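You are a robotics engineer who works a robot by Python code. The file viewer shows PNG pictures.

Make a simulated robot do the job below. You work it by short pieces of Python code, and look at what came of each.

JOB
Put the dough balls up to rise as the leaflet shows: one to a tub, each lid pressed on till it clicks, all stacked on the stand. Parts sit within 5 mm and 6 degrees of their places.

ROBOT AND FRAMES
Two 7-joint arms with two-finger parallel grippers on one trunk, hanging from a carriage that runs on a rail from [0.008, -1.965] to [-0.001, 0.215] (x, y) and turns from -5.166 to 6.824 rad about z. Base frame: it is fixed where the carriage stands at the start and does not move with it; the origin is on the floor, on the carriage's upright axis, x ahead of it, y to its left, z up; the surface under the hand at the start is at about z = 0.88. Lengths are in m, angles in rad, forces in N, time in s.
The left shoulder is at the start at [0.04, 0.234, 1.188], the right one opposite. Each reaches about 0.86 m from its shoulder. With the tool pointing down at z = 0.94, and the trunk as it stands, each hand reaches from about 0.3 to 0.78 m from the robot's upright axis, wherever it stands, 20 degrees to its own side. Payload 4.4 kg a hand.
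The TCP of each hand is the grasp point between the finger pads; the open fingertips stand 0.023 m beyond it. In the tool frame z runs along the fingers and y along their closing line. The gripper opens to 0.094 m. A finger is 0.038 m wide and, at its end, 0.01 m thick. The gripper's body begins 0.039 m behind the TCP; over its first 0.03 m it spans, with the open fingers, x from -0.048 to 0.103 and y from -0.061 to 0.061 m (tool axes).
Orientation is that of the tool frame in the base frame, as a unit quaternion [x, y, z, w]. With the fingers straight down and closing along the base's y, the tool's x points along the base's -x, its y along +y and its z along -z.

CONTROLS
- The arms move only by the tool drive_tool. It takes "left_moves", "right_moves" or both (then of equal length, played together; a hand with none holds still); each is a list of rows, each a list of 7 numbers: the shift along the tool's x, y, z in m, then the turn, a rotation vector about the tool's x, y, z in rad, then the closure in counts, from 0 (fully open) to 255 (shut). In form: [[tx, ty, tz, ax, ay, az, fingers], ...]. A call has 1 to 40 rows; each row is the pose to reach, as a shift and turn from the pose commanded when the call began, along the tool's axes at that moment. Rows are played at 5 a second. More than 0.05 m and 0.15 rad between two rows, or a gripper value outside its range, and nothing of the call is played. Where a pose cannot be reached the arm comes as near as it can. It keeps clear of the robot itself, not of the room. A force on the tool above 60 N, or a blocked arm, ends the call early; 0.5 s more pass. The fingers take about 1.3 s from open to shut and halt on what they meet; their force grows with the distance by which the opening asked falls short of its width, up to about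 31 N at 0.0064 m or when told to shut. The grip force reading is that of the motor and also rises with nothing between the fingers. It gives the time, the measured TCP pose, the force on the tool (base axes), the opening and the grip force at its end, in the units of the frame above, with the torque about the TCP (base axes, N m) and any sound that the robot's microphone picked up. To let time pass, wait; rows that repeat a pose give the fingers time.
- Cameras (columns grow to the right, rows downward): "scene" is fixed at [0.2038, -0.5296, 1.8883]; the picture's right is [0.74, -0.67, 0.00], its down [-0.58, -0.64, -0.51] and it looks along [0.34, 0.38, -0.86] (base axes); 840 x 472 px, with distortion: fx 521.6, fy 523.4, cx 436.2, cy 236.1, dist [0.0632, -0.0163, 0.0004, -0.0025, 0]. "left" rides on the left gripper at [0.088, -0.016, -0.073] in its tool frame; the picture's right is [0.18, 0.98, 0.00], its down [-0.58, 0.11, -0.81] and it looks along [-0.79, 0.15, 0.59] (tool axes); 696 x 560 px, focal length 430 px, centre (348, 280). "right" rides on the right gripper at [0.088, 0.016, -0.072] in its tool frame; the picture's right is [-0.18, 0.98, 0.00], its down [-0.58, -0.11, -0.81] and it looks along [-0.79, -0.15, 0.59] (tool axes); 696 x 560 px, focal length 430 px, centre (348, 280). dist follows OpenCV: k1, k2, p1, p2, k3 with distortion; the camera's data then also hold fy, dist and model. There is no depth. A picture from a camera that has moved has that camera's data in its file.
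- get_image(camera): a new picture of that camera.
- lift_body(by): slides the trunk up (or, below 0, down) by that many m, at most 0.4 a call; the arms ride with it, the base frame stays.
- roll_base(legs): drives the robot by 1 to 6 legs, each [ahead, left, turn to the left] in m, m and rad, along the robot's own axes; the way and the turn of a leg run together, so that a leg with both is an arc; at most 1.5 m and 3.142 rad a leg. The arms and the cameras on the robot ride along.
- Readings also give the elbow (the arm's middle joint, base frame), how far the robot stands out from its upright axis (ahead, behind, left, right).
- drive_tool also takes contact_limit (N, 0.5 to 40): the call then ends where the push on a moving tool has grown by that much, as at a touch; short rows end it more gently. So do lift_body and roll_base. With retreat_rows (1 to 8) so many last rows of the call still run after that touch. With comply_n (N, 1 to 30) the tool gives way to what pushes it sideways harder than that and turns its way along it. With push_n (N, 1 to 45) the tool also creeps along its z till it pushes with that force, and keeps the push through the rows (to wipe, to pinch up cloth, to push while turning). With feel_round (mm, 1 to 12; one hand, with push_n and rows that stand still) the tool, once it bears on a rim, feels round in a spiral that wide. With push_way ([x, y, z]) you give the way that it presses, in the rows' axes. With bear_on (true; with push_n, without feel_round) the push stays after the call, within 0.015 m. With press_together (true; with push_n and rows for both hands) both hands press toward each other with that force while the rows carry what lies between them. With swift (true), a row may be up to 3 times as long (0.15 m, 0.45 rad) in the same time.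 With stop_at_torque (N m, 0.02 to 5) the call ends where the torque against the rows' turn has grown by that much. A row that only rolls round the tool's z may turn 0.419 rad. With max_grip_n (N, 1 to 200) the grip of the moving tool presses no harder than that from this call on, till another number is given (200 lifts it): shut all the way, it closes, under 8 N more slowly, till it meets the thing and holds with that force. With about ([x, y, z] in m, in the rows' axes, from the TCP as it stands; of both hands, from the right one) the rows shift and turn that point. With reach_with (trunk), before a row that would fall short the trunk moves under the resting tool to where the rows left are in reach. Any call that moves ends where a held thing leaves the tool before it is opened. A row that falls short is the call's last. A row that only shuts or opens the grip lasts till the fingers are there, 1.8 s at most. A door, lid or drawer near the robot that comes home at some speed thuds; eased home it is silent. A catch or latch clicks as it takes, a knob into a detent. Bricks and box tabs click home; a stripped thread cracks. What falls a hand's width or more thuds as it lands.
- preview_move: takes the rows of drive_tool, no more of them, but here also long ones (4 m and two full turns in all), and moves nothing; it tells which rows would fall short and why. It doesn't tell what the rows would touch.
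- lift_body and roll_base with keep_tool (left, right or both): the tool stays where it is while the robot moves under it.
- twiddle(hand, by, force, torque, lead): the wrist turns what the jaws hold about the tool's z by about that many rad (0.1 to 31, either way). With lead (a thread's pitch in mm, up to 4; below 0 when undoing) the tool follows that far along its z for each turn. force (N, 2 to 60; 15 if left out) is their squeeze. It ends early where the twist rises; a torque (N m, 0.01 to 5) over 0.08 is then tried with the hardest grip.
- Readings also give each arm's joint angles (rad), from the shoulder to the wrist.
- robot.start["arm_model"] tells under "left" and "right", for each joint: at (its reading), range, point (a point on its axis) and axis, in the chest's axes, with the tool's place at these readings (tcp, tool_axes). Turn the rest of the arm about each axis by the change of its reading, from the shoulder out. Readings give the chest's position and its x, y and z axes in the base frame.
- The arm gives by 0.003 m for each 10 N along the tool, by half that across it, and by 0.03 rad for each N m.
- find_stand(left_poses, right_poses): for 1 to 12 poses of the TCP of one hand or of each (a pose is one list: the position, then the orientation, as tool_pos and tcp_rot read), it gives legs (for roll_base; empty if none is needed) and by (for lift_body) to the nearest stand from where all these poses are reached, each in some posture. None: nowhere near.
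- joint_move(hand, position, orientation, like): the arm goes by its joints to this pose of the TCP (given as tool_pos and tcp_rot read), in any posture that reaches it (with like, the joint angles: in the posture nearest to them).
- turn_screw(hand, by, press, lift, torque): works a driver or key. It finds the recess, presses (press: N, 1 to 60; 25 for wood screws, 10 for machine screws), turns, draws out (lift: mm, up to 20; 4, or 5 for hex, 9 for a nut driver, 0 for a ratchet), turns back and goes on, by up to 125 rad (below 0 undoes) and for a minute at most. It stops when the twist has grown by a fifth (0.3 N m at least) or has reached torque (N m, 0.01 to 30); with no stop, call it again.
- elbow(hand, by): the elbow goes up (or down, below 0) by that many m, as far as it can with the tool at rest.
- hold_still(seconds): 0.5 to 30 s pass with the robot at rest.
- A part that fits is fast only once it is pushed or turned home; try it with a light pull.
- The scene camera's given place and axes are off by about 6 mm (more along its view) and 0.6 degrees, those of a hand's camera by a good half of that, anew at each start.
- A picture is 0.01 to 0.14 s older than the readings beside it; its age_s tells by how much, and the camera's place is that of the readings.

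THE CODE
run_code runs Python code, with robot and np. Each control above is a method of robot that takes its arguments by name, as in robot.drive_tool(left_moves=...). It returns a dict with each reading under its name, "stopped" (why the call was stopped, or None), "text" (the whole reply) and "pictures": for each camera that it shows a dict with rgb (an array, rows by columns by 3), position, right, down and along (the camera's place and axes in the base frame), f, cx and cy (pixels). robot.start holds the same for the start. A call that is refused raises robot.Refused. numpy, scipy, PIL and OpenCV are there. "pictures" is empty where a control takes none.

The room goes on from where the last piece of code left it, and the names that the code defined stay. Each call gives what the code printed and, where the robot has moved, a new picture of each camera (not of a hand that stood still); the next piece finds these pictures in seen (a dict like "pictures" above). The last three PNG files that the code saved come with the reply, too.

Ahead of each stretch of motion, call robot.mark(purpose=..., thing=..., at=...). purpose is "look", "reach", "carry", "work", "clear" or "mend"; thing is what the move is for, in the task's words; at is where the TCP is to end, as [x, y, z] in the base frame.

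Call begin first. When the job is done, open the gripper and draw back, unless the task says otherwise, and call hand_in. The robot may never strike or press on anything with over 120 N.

Request:
begin()

```text
The code runs in /workdir/runs/start0.
t: 0.0
left_tool_pos: [0.529, 0.0853, 1.1905]
left_tcp_rot: [0.0, 1.0, 0.0, 0.0]
left_wrist_force: [0.3, -0.4, -0.1]
left_torque: [-0.04, -0.01, -0.03]
left_gripper_width: 0.0939
left_gripper_force: 0.1
left_joint angles: [1.604, 0.386, -1.143, 1.583, 1.611, -2.011, 1.211]
left_elbow: [0.4002, 0.3496, 1.213]
right_tool_pos: [0.4973, -0.365, 1.135]
right_tcp_rot: [0.0, 1.0, 0.0, 0.0]
right_wrist_force: [-0.4, 0.0, -0.3]
right_torque: [0.02, -0.01, 0.01]
right_gripper_width: 0.094
right_gripper_force: 0.1
right_joint angles: [1.358, 1.018, -0.963, 1.794, 1.55, -2.011, 0.737]
right_elbow: [0.2594, -0.5371, 1.1566]
trunk travel left (down, up): [-0.325, 0.445]
robot x, y, heading: [-0.0008, 0.0014, 0.0]
stands out: [0.579, 0.094, 0.428, 0.621]
chest position: [-0.0003, 0.0009, 1.1885]
chest axes: [[1.0, 0.0, 0.0], [0.0, 1.0, 0.0], [0.0, 0.0, 1.0]]
at 0 s; pictures: scene, right, left
```

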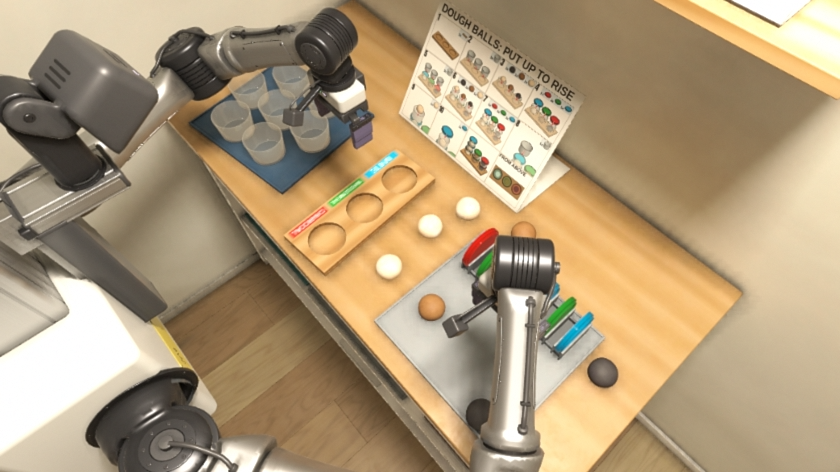

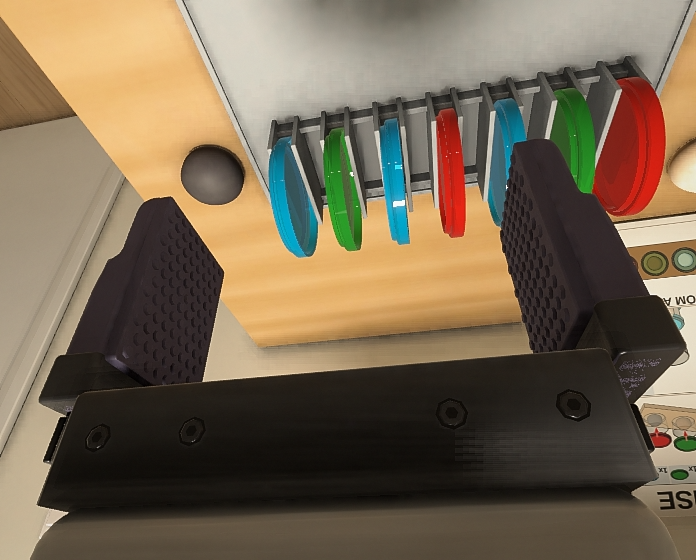

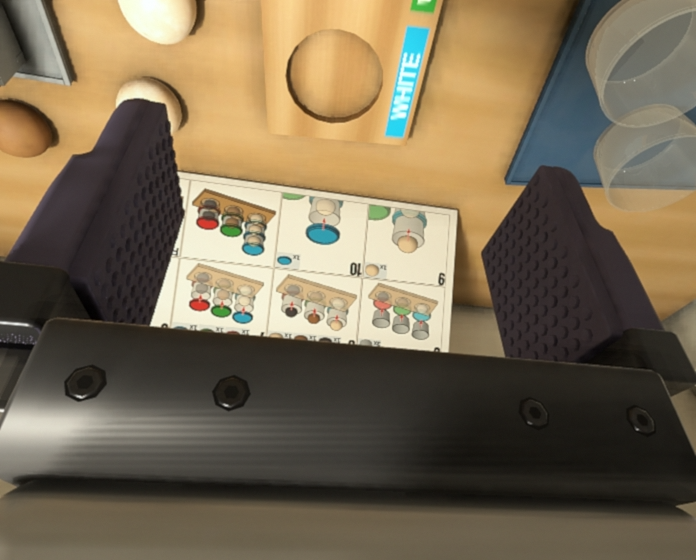

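```python
from PIL import Image
import cv2, os, json
print(robot.start.keys())
P=robot.start['pictures']
for k,v in P.items():
    print(k,{a:(b if a!='rgb' else b.shape) for a,b in v.items()})
    Image.fromarray(v['rgb']).save(f'start_{k}.png')
def crop(im,box,s,name):
    I=Image.fromarray(im).crop(box); I=I.resize((int(I.width*s),int(I.height*s)),Image.LANCZOS); I.save(name); return I
crop(P['scene']['rgb'],(385,0,600,220),5,'a.png')
I=crop(P['left']['rgb'],(140,160,480,370),4,'b.png'); I.rotate(180).save('b.png')
crop(P['scene']['rgb'],(170,40,470,300),4,'c.png')
print(robot.start['arm_model'])
print(os.getcwd(),os.listdir('.'))
```

```text
dict_keys(['stopped', 'text', 't', 'left_tool_pos', 'left_tcp_rot', 'left_wrist_force', 'left_torque', 'left_gripper_width', 'left_gripper_force', 'left_joint angles', 'left_elbow', 'right_tool_pos', 'right_tcp_rot', 'right_wrist_force', 'right_torque', 'right_gripper_width', 'right_gripper_force', 'right_joint angles', 'right_elbow', 'trunk travel left (down, up)', 'robot x, y, heading', 'stands out', 'chest position', 'chest axes', 'pictures', 'arm_model'])
scene {'position': array([ 0.2038, -0.5296,  1.8883]), 'right': array([ 0.7435, -0.6688,  0.    ]), 'down': array([-0.5755, -0.6397, -0.5095]), 'along': array([ 0.3407,  0.3788, -0.8605]), 'f': 521.6, 'cx': 436.2, 'cy': 236.1, 'fy': 523.4, 'dist': array([ 0.0632, -0.0163,  0.0004, -0.0025,  0.    ]), 'model': 'radial', 'age_s': 0.032, 'rgb': (472, 840, 3)}
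right {'position': array([ 0.4082, -0.3489,  1.2073]), 'right': array([ 0.1837,  0.983 , -0.0018]), 'down': array([ 0.5806, -0.1071,  0.8072]), 'along': array([ 0.7933, -0.1494, -0.5903]), 'f': 429.8, 'cx': 348.0, 'cy': 280.0, 'age_s': 0.036, 'rgb': (560, 696, 3)}
left {'position': array([0.4424, 0.0682, 1.2628]), 'right': array([-1.835e-01,  9.830e-01,  1.000e-04]), 'down': array([0.5809, 0.1084, 0.8067]), 'along': array([ 0.793 ,  0.1481, -0.5909]), 'f': 429.8, 'cx': 348.0, 'cy': 280.0, 'age_s': 0.029, 'rgb': (560, 696, 3)}
{'left': {'at': [1.60413, 0.38642, -1.14354, 1.58232, 1.61007, -2.0101, 1.21143], 'range': [[-1.15192, 2.96706], [-0.40143, 2.56563], [-2.56563, 2.56563], [0.03491, 2.51327], [-2.86234, 2.86234], [-2.00713, 2.00713], [-3.00197, 3.00197]], 'point': [[0.04, 0.1614, 0.0], [0.04, 0.2344, 0.0], [0.144, 0.2767, 0.0035], [0.397, 0.3491, 0.0249], [0.4592, 0.2724, 0.0703], [0.5297, 0.0848, 0.1644], [0.5297, 0.0848, 0.1094]], 'axis': [[0.0, -1.0, 0.0], [-0.0332, 0.0, 0.9994], [-0.9258, -0.3769, -0.0308], [0.1863, -0.3839, -0.9044], [-0.3183, 0.8473, -0.4252], [-0.9361, -0.3517, -0.0001], [-0.0001, -0.0001, 1.0]], 'slides': [False, False, False, False, False, False, False], 'tcp': [0.5297, 0.0848, 0.0024], 'tool_axes': [[-1.0, -0.0001, -0.0001], [-0.0001, 1.0, 0.0001], [0.0001, 0.0001, -1.0]]}, 'right': {'at': [1.35734, 1.017, -0.96272, 1.79367, 1.55003, -2.0101, 0.73723], 'range': [[-1.15192, 2.96706], [-0.40143, 2.56563], [-2.56563, 2.56563], [0.03491, 2.51327], [-2.86234, 2.86234], [-2.00713, 2.00713], [-3.00197, 3.00197]], 'point': [[0.04, -0.1614, 0.0], [0.04, -0.2343, 0.0], [0.0977, -0.3299, -0.0125], [0.2576, -0.5394, -0.0289], [0.3486, -0.4989, 0.0148], [0.4968, -0.3641, 0.1089], [0.4969, -0.3642, 0.0539]], 'axis': [[0.0, -1.0, 0.0], [-0.2118, 0.0, -0.9773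], [0.514, -0.8505, -0.1114], [-0.301, -0.3004, 0.9051], [0.6698, 0.609, 0.4249], [0.6725, -0.7401, 0.0008], [0.0003, -0.0008, -1.0]], 'slides': [False, False, False, False, False, False, False], 'tcp': [0.4969, -0.3642, -0.0531], 'tool_axes': [[-1.0, -0.0004, -0.0003], [-0.0004, 1.0, -0.0008], [0.0003, -0.0008, -1.0]]}}
/workdir/runs/start0 ['start_scene.png', 'now.json', '.link', '.new', 'a.png', '.mark', 'c.png', '.shown', 'start_right.png', 'printed.txt', 'start_left.png', 'pics', 'b.png']
at 0 s; pictures: a.png, b.png, c.png
```

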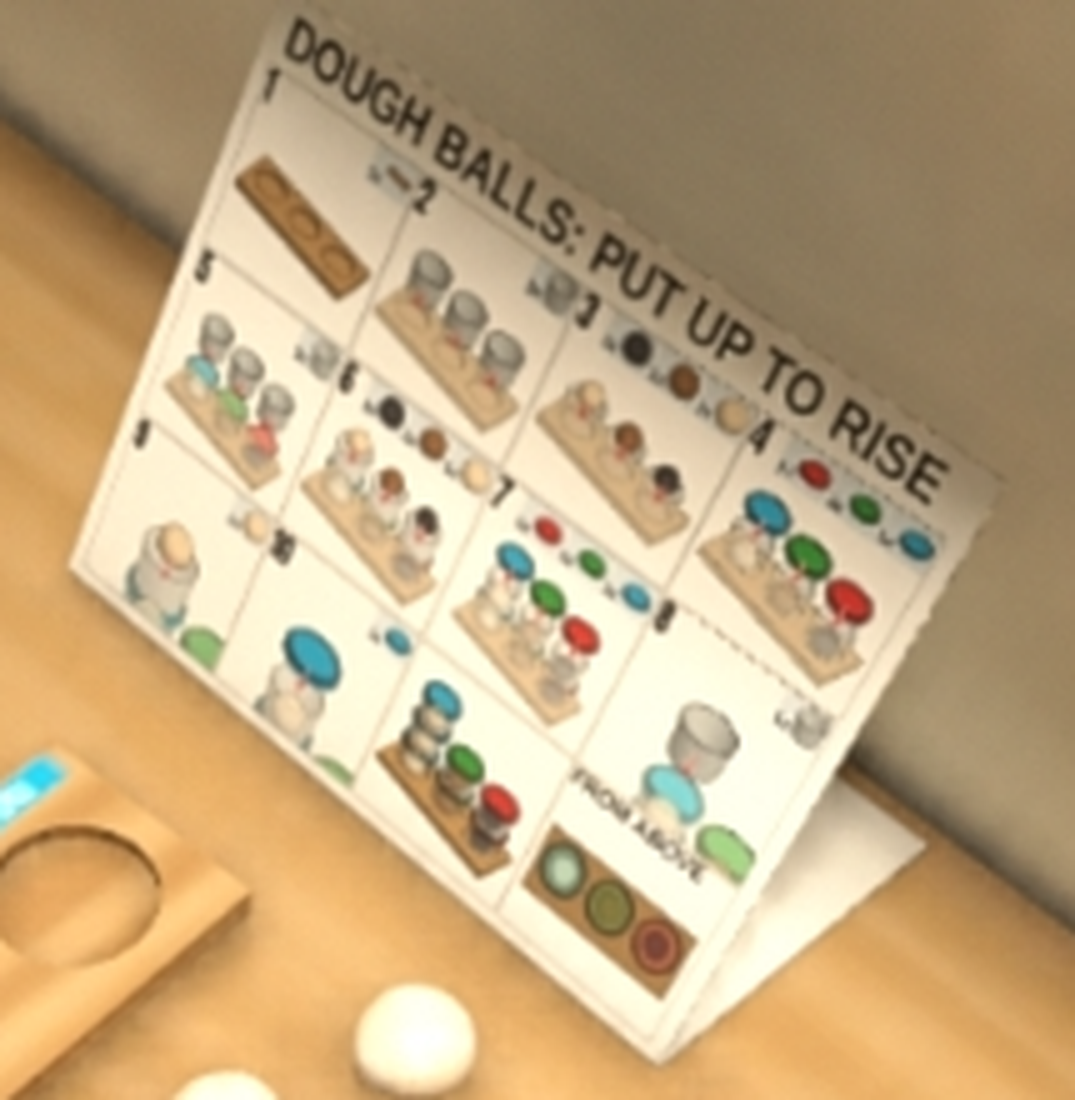

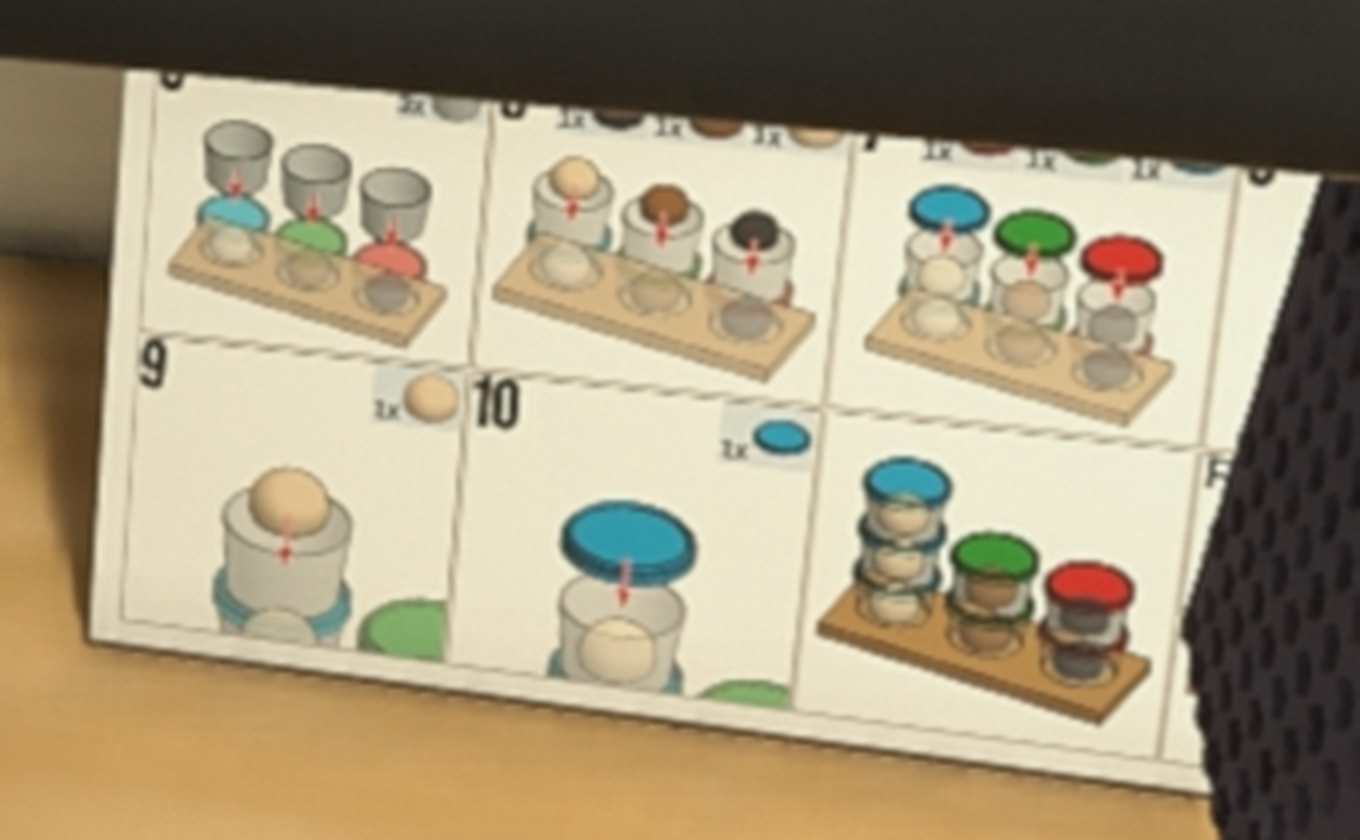

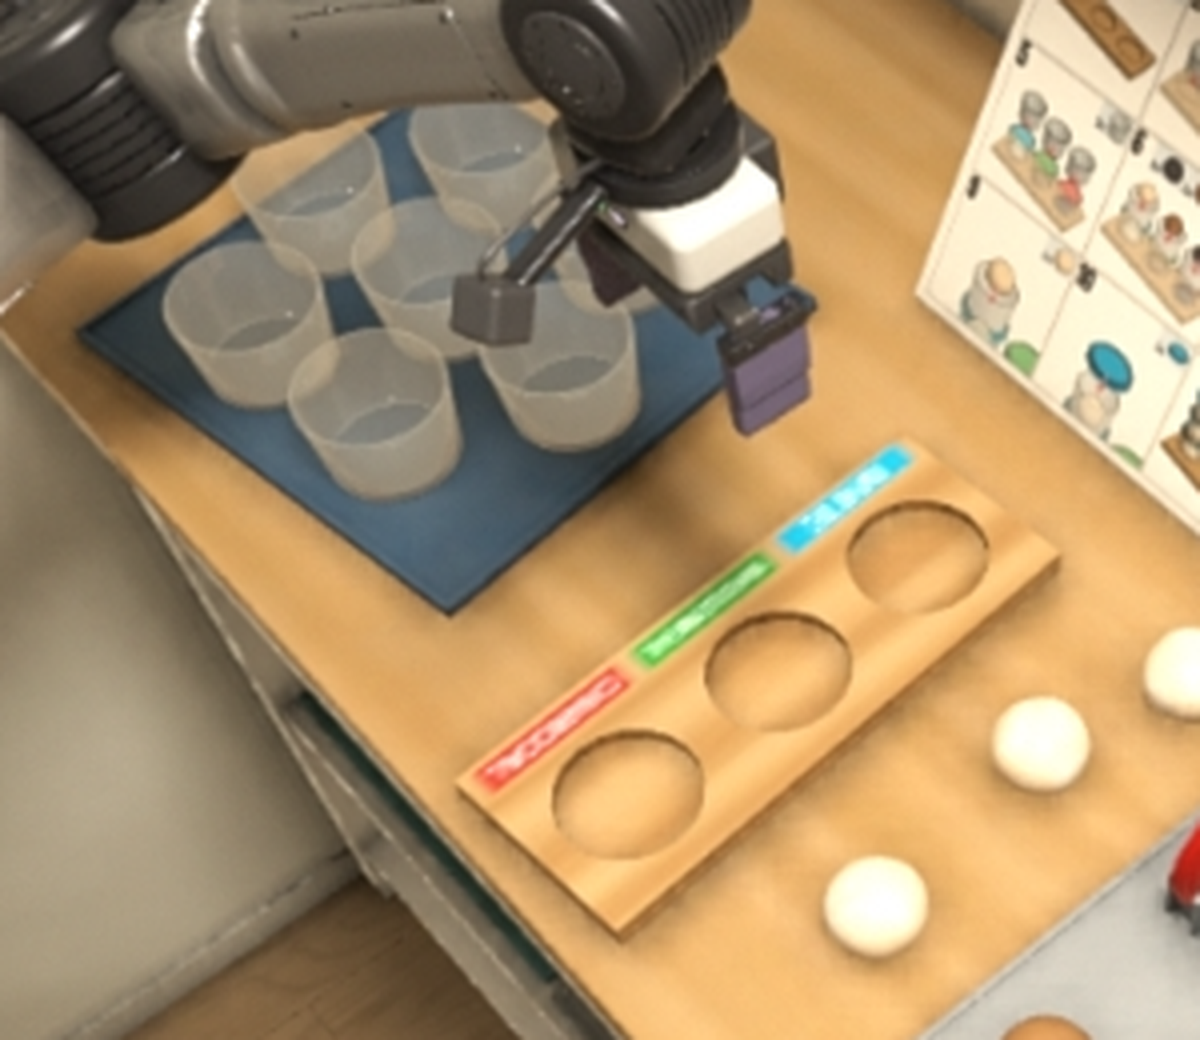

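```python
from scipy.spatial.transform import Rotation as Rot
from scipy.optimize import least_squares
np.set_printoptions(precision=4,suppress=True,linewidth=160)
def camR(c): return np.array([c['right'],c['down'],c['along']],float)
def KK(c): return np.array([[c['f'],0,c['cx']],[0,c.get('fy',c['f']),c['cy']],[0,0,1.]])
def DD(c): return np.array(c.get('dist',np.zeros(5)),float)
def ray(c,uv):
    p=cv2.undistortPoints(np.array(uv,float).reshape(-1,1,2),KK(c),DD(c)).reshape(-1,2)
    d=np.c_[p,np.ones(len(p))]@camR(c)
    return d/np.linalg.norm(d,axis=1,keepdims=True)
def onz(c,uv,z):
    d=ray(c,uv); o=np.array(c['position'])
    r=o+d*((z-o[2])/d[:,2:3]); return r[0] if np.ndim(uv)==1 else r
def proj(c,X):
    X=np.array(X,float); Y=(X.reshape(-1,3)-np.array(c['position']))@camR(c).T
    p,_=cv2.projectPoints(Y,np.zeros(3),np.zeros(3),KK(c),DD(c)); p=p.reshape(-1,2)
    return p[0] if X.ndim==1 else p
def tri(obs):
    A=np.zeros((3,3)); b=np.zeros(3)
    for c,uv in obs:
        d=ray(c,uv)[0]; M=np.eye(3)-np.outer(d,d); A+=M; b+=M@np.array(c['position'])
    X=np.linalg.solve(A,b); return X,[proj(c,X)-np.array(uv) for c,uv in obs]
S0,L0,R0=P['scene'],P['left'],P['right']
def zoom(c,box,s,name,grid=20,pts=None,curves=None):
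    im=c['rgb'] if isinstance(c,dict) else c
    x0,y0,x1,y1=box
    # output pixel (i,j) shows source coords (x0+i/s, y0+j/s), pixel centres at integers
    M=np.array([[s,0,-x0*s],[0,s,-y0*s]],float)
    I=cv2.warpAffine(im,M,(int((x1-x0)*s),int((y1-y0)*s)),flags=cv2.INTER_CUBIC)
    if grid:
        for x in range((x0//grid+1)*grid,x1,grid):
            cv2.line(I,(int((x-x0)*s),0),(int((x-x0)*s),8),(255,255,0),1); cv2.putText(I,str(x),(int((x-x0)*s)-12,20),0,0.4,(255,255,0),1)
        for y in range((y0//grid+1)*grid,y1,grid):
            cv2.line(I,(0,int((y-y0)*s)),(8,int((y-y0)*s)),(255,255,0),1); cv2.putText(I,str(y),(10,int((y-y0)*s)+4),0,0.4,(255,255,0),1)
    for cu in (curves or []):
        for p in cu:
            if np.all(np.abs(p)<5000): cv2.circle(I,(int(round((p[0]-x0)*s)),int(round((p[1]-y0)*s))),1,(255,0,255),-1)
    for p in (pts if pts is not None else []):
        cv2.drawMarker(I,(int(round((p[0]-x0)*s)),int(round((p[1]-y0)*s))),(255,0,0),0,10,1)
    Image.fromarray(I).save(name)
print('stand holes',onz(S0,[(327.2,238.5),(364.5,208),(399.5,179.5)],0.895))
print('hole blue L',onz(L0,[(334,76),(286,72),(382,80)],0.895))
print(tri([(S0,(399.5,179.5)),(L0,(334,76))]))
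print(tri([(S0,(430,226)),(L0,(157,5))]))
print('balls',onz(S0,[(389,266),(430,226),(468,208),(432,307),(523,234),(602,372),(480,414)],0.905))
print(tri([(S0,(602,372)),(R0,(212,175))]))
print('tubs',onz(S0,[(263.5,136),(231,117),(309,126),(277,104),(248,88),(291,77)],0.94))
zoom(R0,(160,30,696,280),2.5,'a.png')
zoom(S0,(370,180,640,450),4,'b.png')
zoom(L0,(200,0,696,240),2.5,'c.png')
```

```text
stand holes [[0.4149 0.0633 0.895 ]
 [0.5252 0.0722 0.895 ]
 [0.6362 0.0807 0.895 ]]
hole blue L [[0.64   0.0926 0.895 ]
 [0.6442 0.0509 0.895 ]
 [0.6358 0.135  0.895 ]]
(array([0.6472, 0.0934, 0.8763]), [array([ 0.5615, -0.905 ]), array([-0.0445, -3.1493])])
(array([ 0.6135, -0.0556,  0.8794]), [array([ 0.7603, -0.9136]), array([-0.4026, -4.0646])])
balls [[ 0.4699 -0.0844  0.905 ]
 [ 0.6002 -0.0683  0.905 ]
 [ 0.6959 -0.0901  0.905 ]
 [ 0.4756 -0.2147  0.905 ]
 [ 0.7384 -0.2202  0.905 ]
 [ 0.6274 -0.5265  0.905 ]
 [ 0.4026 -0.4277  0.905 ]]
(array([ 0.6381, -0.5236,  0.8938]), [array([ 0.7228, -3.1458]), array([-4.8262, -5.1902])])
tubs [[0.4598 0.3627 0.94  ]
 [0.4348 0.4639 0.94  ]
 [0.5573 0.3182 0.94  ]
 [0.5403 0.4279 0.94  ]
 [0.5169 0.5202 0.94  ]
 [0.6186 0.4826 0.94  ]]
at 0 s; pictures: a.png, b.png, c.png
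```

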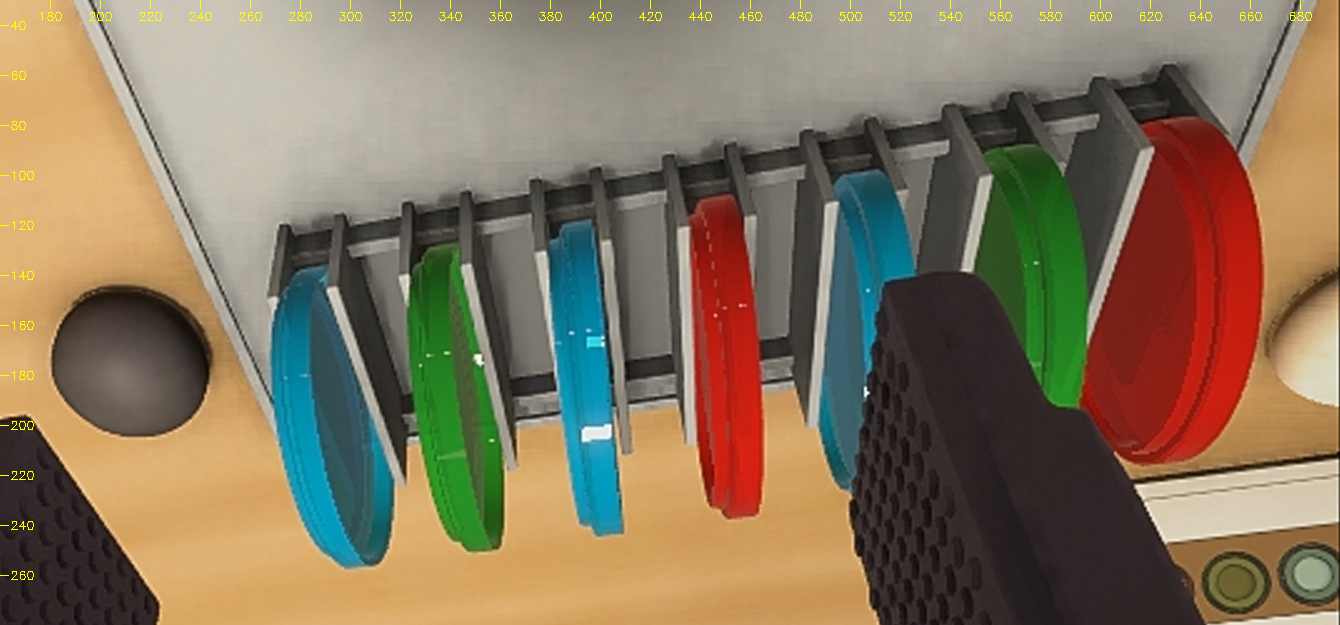

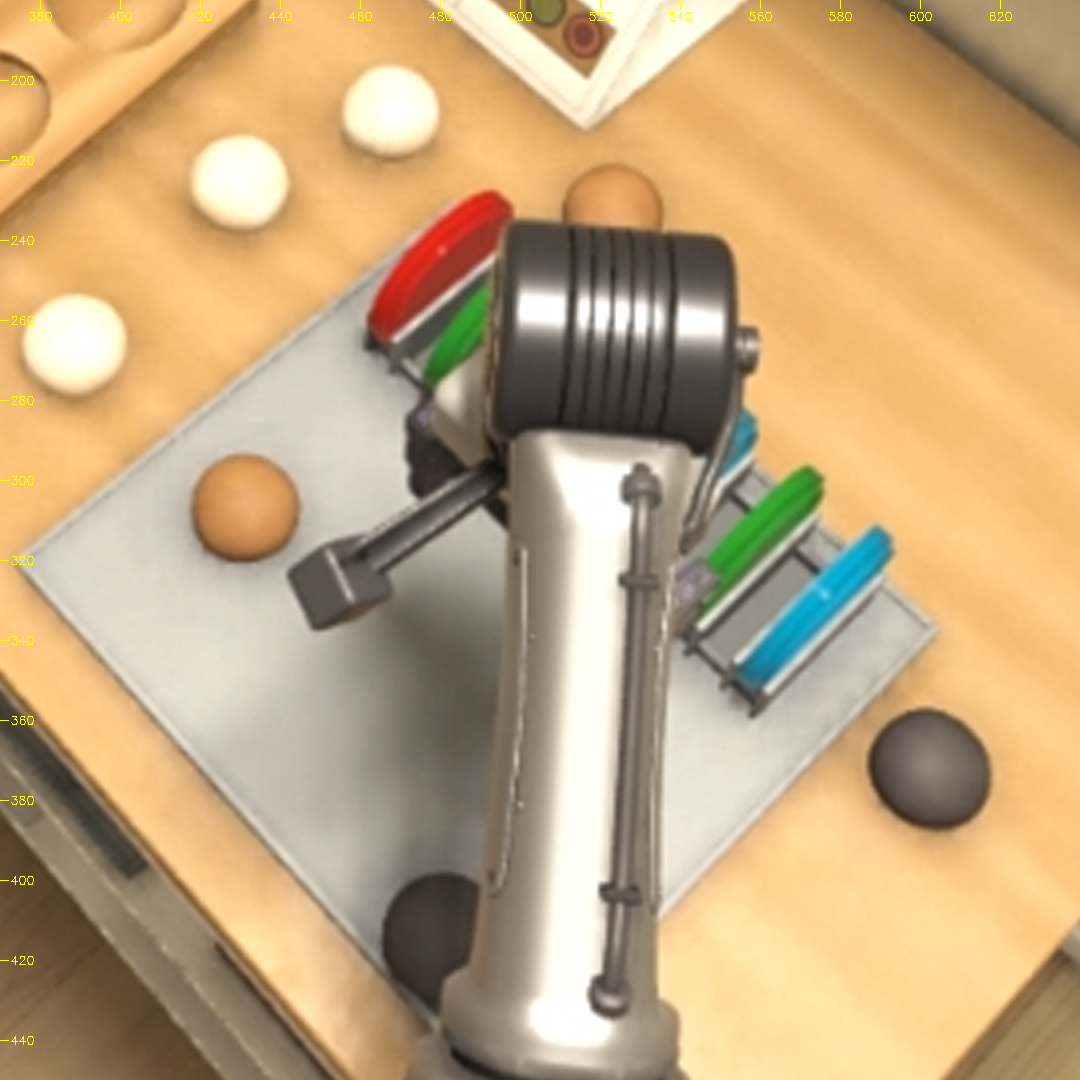

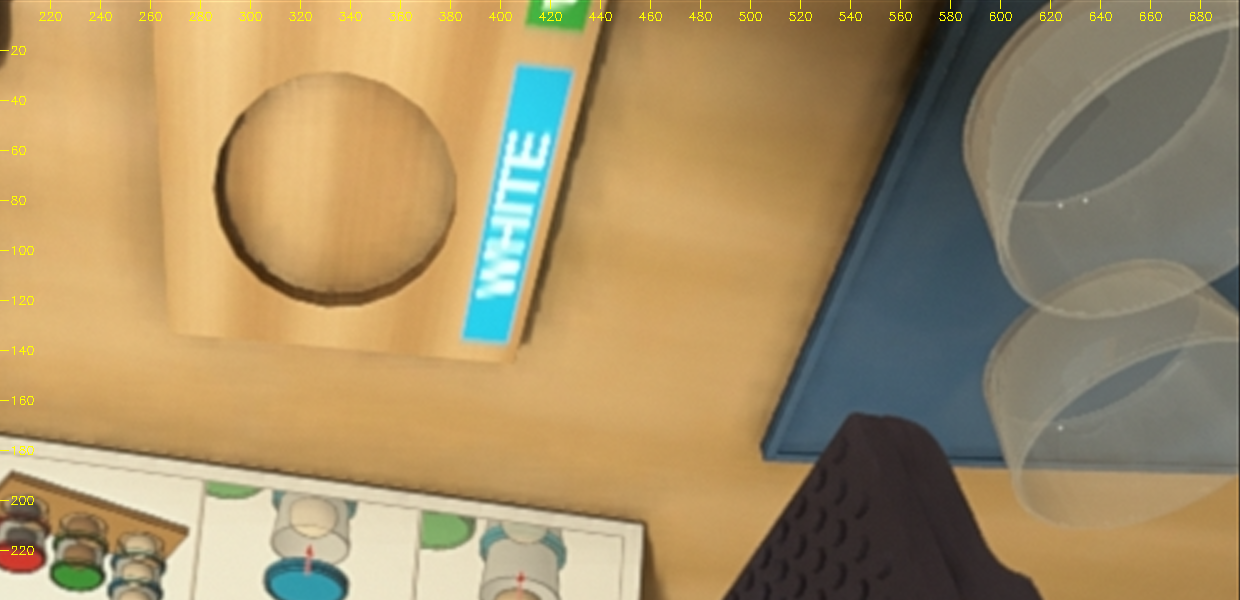

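```python
def snap(cam,n=6):
    cs=[]
    for i in range(n):
        r=robot.get_image(camera=cam); cs.append(r['pictures'][cam])
    c=dict(cs[-1]); c['rgb']=np.clip(np.mean([a['rgb'].astype(float) for a in cs],0)+.5,0,255).astype(np.uint8); return c
r=robot.get_image(camera='scene'); print(r['text'][:600]); print(r.keys())
S0=snap('scene');L0=snap('left');R0=snap('right')
zoom(R0,(255,105,425,270),6,'a.png',grid=10)
zoom(R0,(420,50,690,250),5,'b.png',grid=10)
zoom(S0,(200,55,345,180),8,'c.png',grid=10)
```

```text
taken
dict_keys(['stopped', 'text', 'taken', 'pictures'])
at 0 s; pictures: a.png, b.png, c.png
```

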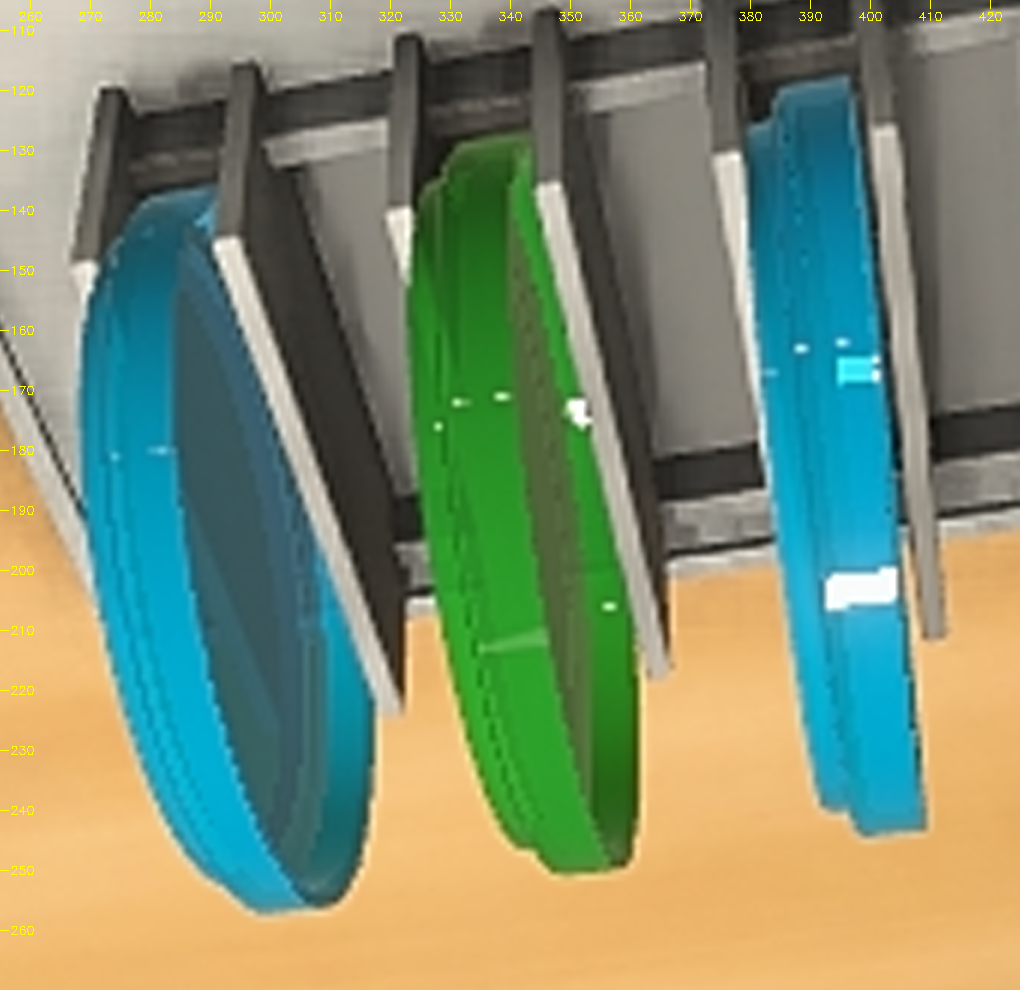

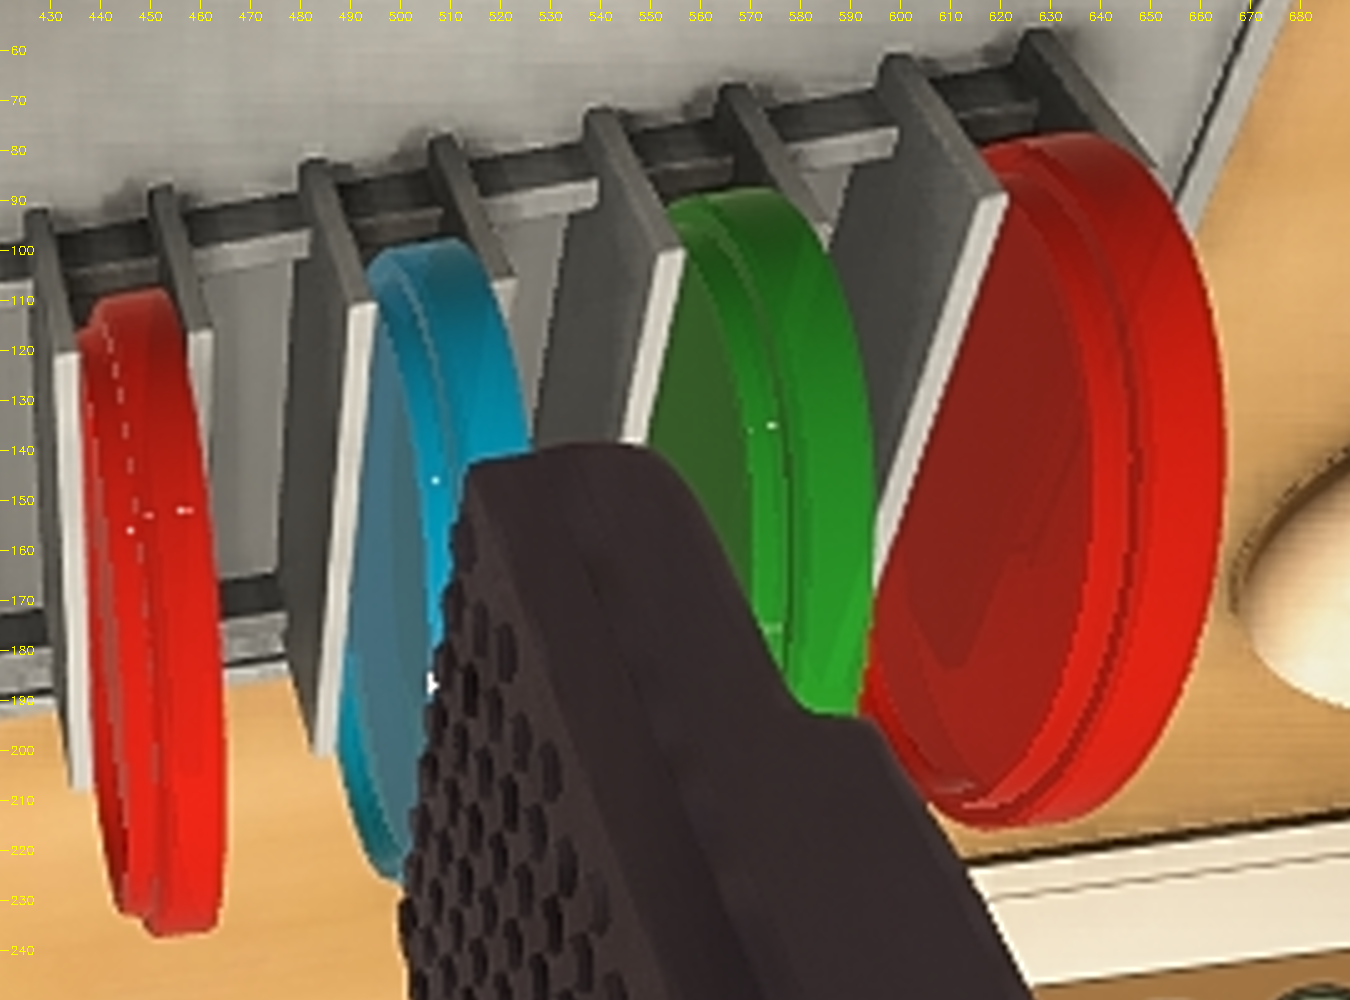

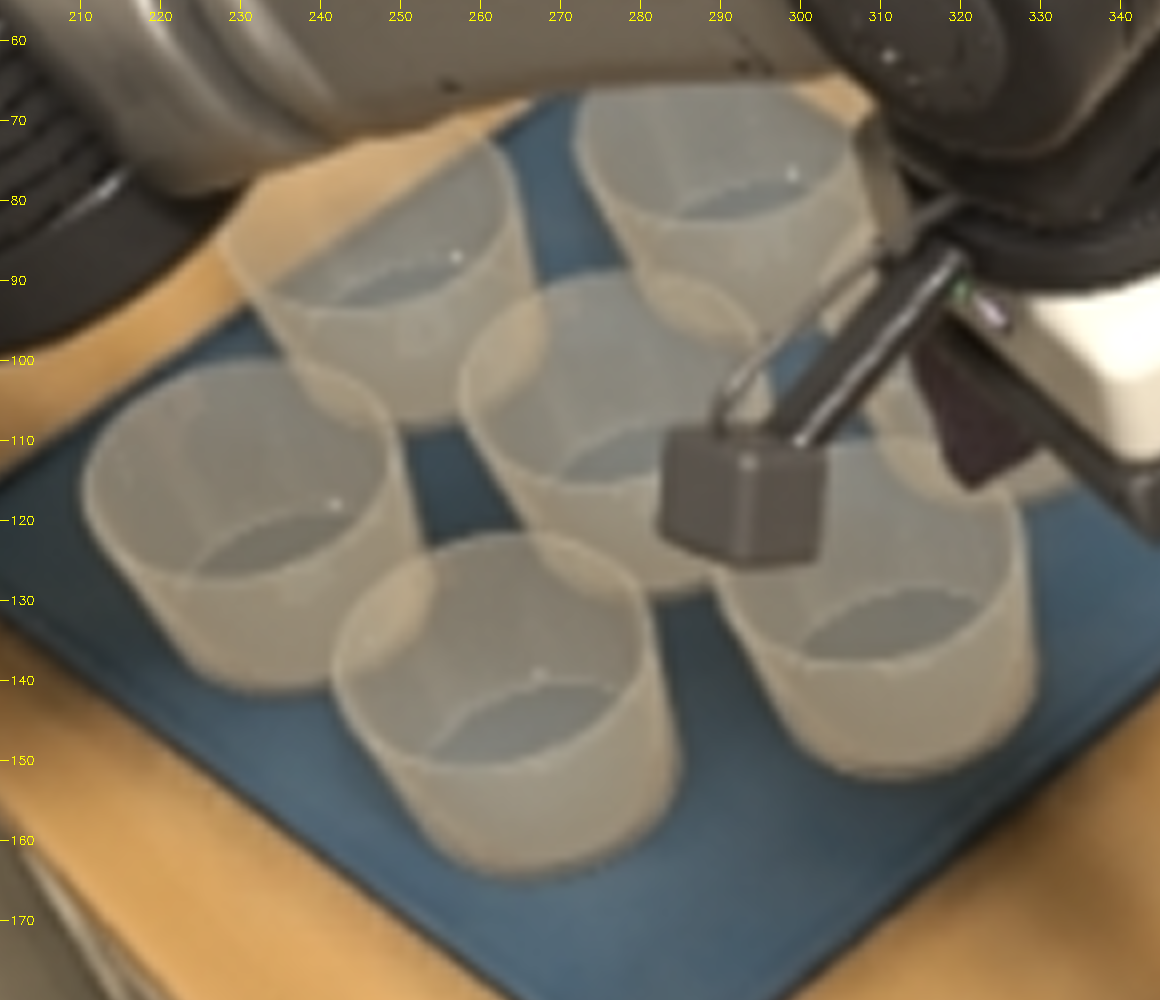

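```python
zoom(S0,(275,135,445,285),7,'a.png',grid=10)
zoom(L0,(560,0,696,220),5,'b.png',grid=10)
zoom(S0,(530,275,630,390),9,'c.png',grid=10)
def circ(c,r,n=(0,0,1),N=180):
    n=np.array(n,float); n/=np.linalg.norm(n); a=np.cross(n,[1,0,0] if abs(n[0])<.9 else [0,1,0]); a/=np.linalg.norm(a); b=np.cross(n,a)
    t=np.linspace(0,2*np.pi,N,endpoint=False)[:,None]
    return np.array(c)+r*(np.cos(t)*a+np.sin(t)*b)
def fitc(XY):
    XY=np.array(XY)[:,:2]; A=np.c_[2*XY,np.ones(len(XY))]; s=np.linalg.lstsq(A,(XY**2).sum(1),rcond=None)[0]
    r=np.sqrt(s[2]+s[0]**2+s[1]**2); return s[:2],r,np.abs(np.linalg.norm(XY-s[:2],axis=1)-r).max()
def zp(pts,x0,y0,s): return np.array(pts,float)/s+[x0,y0]
rimA=zp([(333,670),(360,610),(430,555),(520,533),(600,555),(645,620),(620,695),(550,748),(460,768),(375,742)],200,55,8)
botA=zp([(420,820),(460,865),(530,880),(610,855),(670,800),(682,750),(620,692),(560,685),(480,712)],200,55,8)
for z in (0.93,0.94,0.95): print(z,fitc(onz(S0,rimA,z)))
for z in (0.87,0.88,0.89): print(z,fitc(onz(S0,botA,z)))
```

```text
0.93 (array([0.4587, 0.3751]), np.float64(0.04477076776281728), np.float64(0.0012360185320855893))
0.94 (array([0.4561, 0.3656]), np.float64(0.0443035782839162), np.float64(0.001223120498773142))
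0.95 (array([0.4534, 0.3562]), np.float64(0.043836388805019895), np.float64(0.0012102224654646498))
0.87 (array([0.4589, 0.3747]), np.float64(0.03887127596935036), np.float64(0.002017354068002318))
0.88 (array([0.4564, 0.3658]), np.float64(0.03848954881655419), np.float64(0.0019975430686131612))
0.89 (array([0.4539, 0.3569]), np.float64(0.038107821663759846), np.float64(0.001977732069223463))
at 0 s; pictures: a.png, b.png, c.png
```

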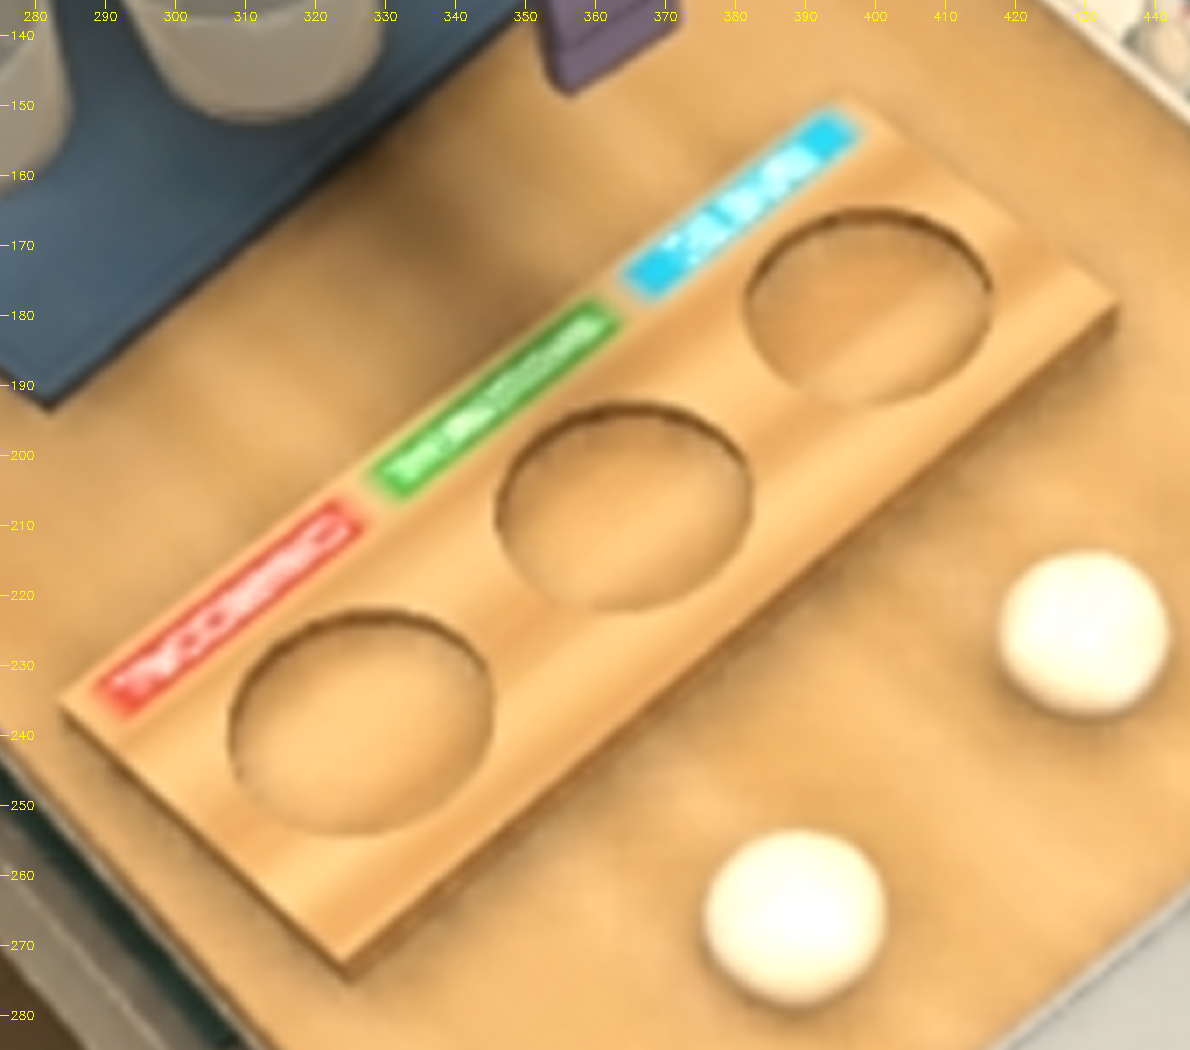

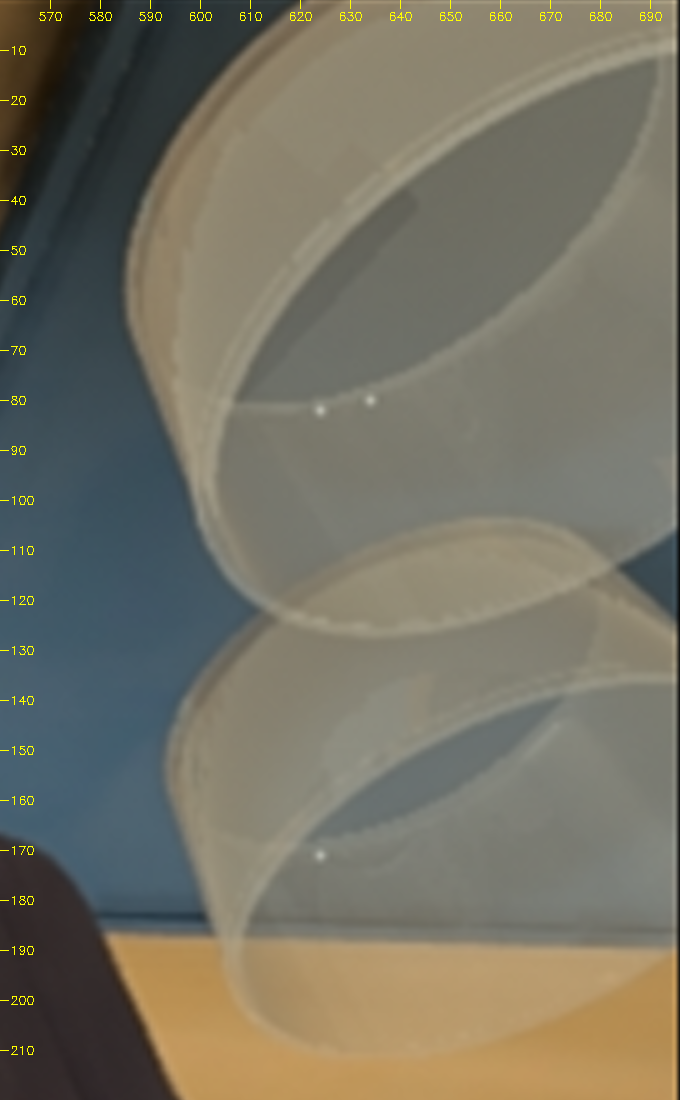

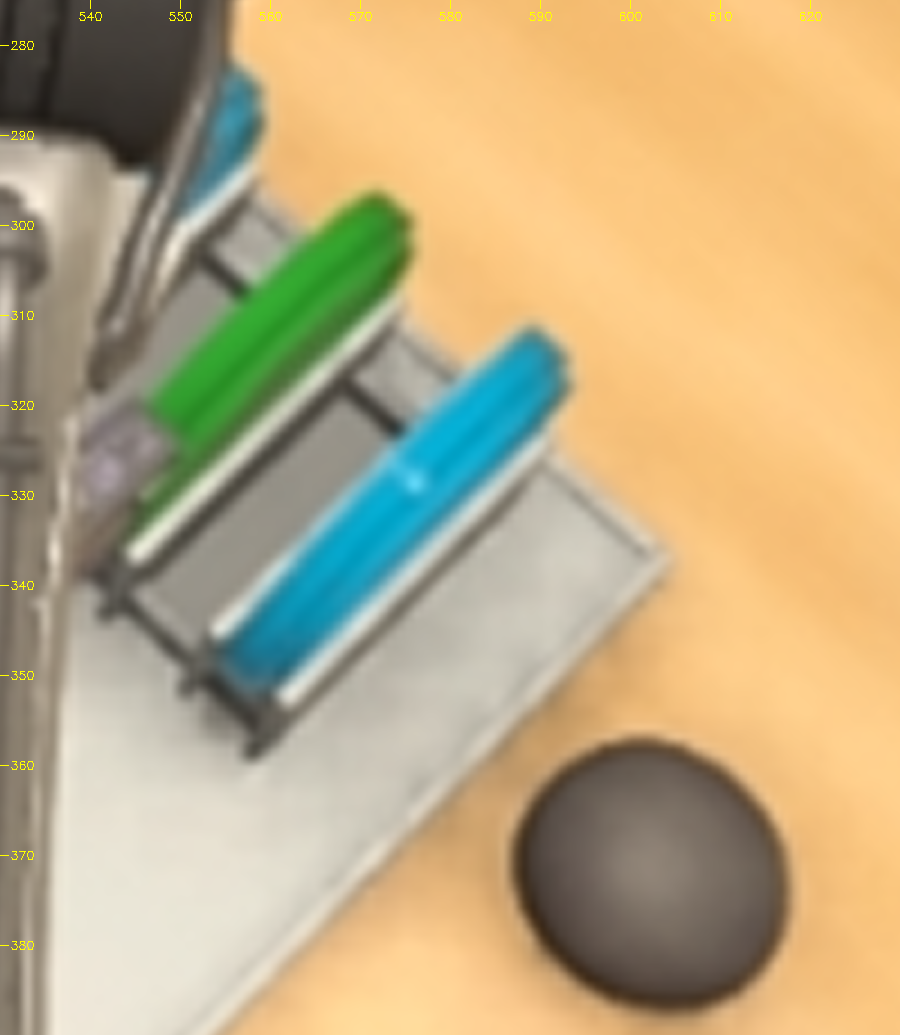

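```python
def adj(c,p):
    d=dict(c); R=Rot.from_rotvec(p[3:6]).as_matrix()
    d['position']=np.array(c['position'])+p[:3]
    for k in('right','down','along'): d[k]=R@np.array(c[k])
    return d
zs=lambda p:tuple(zp([p],275,135,7)[0])
zs2=lambda p:tuple(zp([p],530,275,9)[0])
zr=lambda p:tuple(zp([p],255,105,6)[0])
cor=[ ('L',zs((838,105)),(403,137.5),'st'),('L',zs((862,131)),(384.5,136.5),'st'),('L',zs((620,273)),(429,27.5),'st'),('L',zs((652,302)),(406,25.5),'st'),
 ('L',zs((1118,298)),(268,133.5),'st'),('L',zs((868,308)),(334,75.5),'st'),('L',(399.5,113.5),(458,209),'tb'),
 ('R',(741,292),(258,347),'tb'),('R',zs2((652,874)),(212,175),None),('R',zs2((283,700)),zr((82,262)),'rk'),('R',zs2((215,632)),zr((228,240)),'rk'),('R',zs2((133,557)),zr((400,210)),'rk'),('R',zs2((398,303)),None,None)]
cor=[c for c in cor if c[2] is not None]
def res(x):
    S=adj(S0,x[:6]);L=adj(L0,x[6:12]);R=adj(R0,x[12:18]); z=dict(tb=x[18],st=x[19],rk=x[20]); out=[]
    for i,(k,us,uh,t) in enumerate(cor):
        X=x[21+3*i:24+3*i]
        out+=list((proj(S,X)-us)/0.5)+list((proj(L if k=='L' else R,X)-uh)/1.0)
        if t: out.append((X[2]-z[t])/0.0005)
    out+=list(x[:3]/0.005)+list(x[3:6]/0.008)+list(x[6:9]/0.0025)+list(x[9:12]/0.004)+list(x[12:15]/0.0025)+list(x[15:18]/0.004)+[(x[18]-0.88)/0.004]
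    return np.array(out)
x0=np.r_[np.zeros(18),0.88,0.892,0.93,np.concatenate([tri([(S0,c[1]),(L0 if c[0]=='L' else R0,c[2])])[0] for c in cor])]
s=least_squares(res,x0,x_scale=0.01); x=s.x
print(s.cost,x[:6],x[6:12],x[12:18],x[18:21]); print(x[21:].reshape(-1,3))
SADJ=x[:6].copy()
S=adj(S0,SADJ);L=adj(L0,x[6:12]);R=adj(R0,x[12:18])
# lid: skirt's lower edge of the first blue lid
edge=zp([(176,280),(175,380),(185,540),(215,700),(262,840),(310,905),(350,885),(372,790),(375,720),(200,215)],255,105,6)
for cam in (R0,R):
  for zc in (0.925,0.93,0.935):
    def f(p):
        n=np.array([np.sin(p[3]),np.cos(p[3]),0]); c=np.array([p[0],p[1],zc]); d=ray(cam,edge); o=cam['position']
        C=proj(cam,circ(c,p[2],n,2000)); return [np.min(np.linalg.norm(C-e,axis=1)) for e in edge]
    q=least_squares(f,[0.62,-0.44,0.048,0.0],x_scale=[.01,.01,.01,.1],diff_step=None); print(zc,q.x,q.cost)
for z in (0.938,0.943): print(z,fitc(onz(S,rimA,z)))
```

```text
8.192846801287878 [ 0.0012  0.0019  0.0034  0.0059 -0.0035  0.001 ] [ 0.0026 -0.0008  0.0003 -0.001  -0.0017 -0.0012] [-0.0029  0.0003 -0.0019  0.0009  0.0025  0.0039] [0.8819 0.9046 0.9311]
[[ 0.6877  0.1657  0.9045]
 [ 0.6882  0.1489  0.9048]
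 [ 0.5864  0.1576  0.9046]
 [ 0.5878  0.1398  0.9047]
 [ 0.7059  0.037   0.9047]
 [ 0.6386  0.0904  0.9046]
 [ 0.788   0.2674  0.8819]
 [ 0.9924 -0.6025  0.8819]
 [ 0.6396 -0.5189  0.8937]
 [ 0.5952 -0.4452  0.9311]
 [ 0.5955 -0.4261  0.9311]
 [ 0.595  -0.4037  0.9311]]
0.925 [ 0.6613 -0.4379  0.0511 -0.0094] 0.688691880710421
0.93 [ 0.6568 -0.4363  0.0503 -0.009 ] 0.6869214192864206
0.935 [ 0.6524 -0.4348  0.0493 -0.0094] 0.6886918824045848
0.925 [ 0.6559 -0.4356  0.0507 -0.0134] 0.7432592926484446
0.93 [ 0.6513 -0.434   0.0498 -0.0132] 0.7349838202982629
0.935 [ 0.6468 -0.4325  0.0489 -0.0132] 0.734983817815292
0.938 (array([0.4628, 0.3845]), np.float64(0.04500005576227934), np.float64(0.0012738396305933403))
0.943 (array([0.4614, 0.3797]), np.float64(0.04476414458529509), np.float64(0.0012671615720547327))
at 0 s; pictures: none, as the robot has not moved
```

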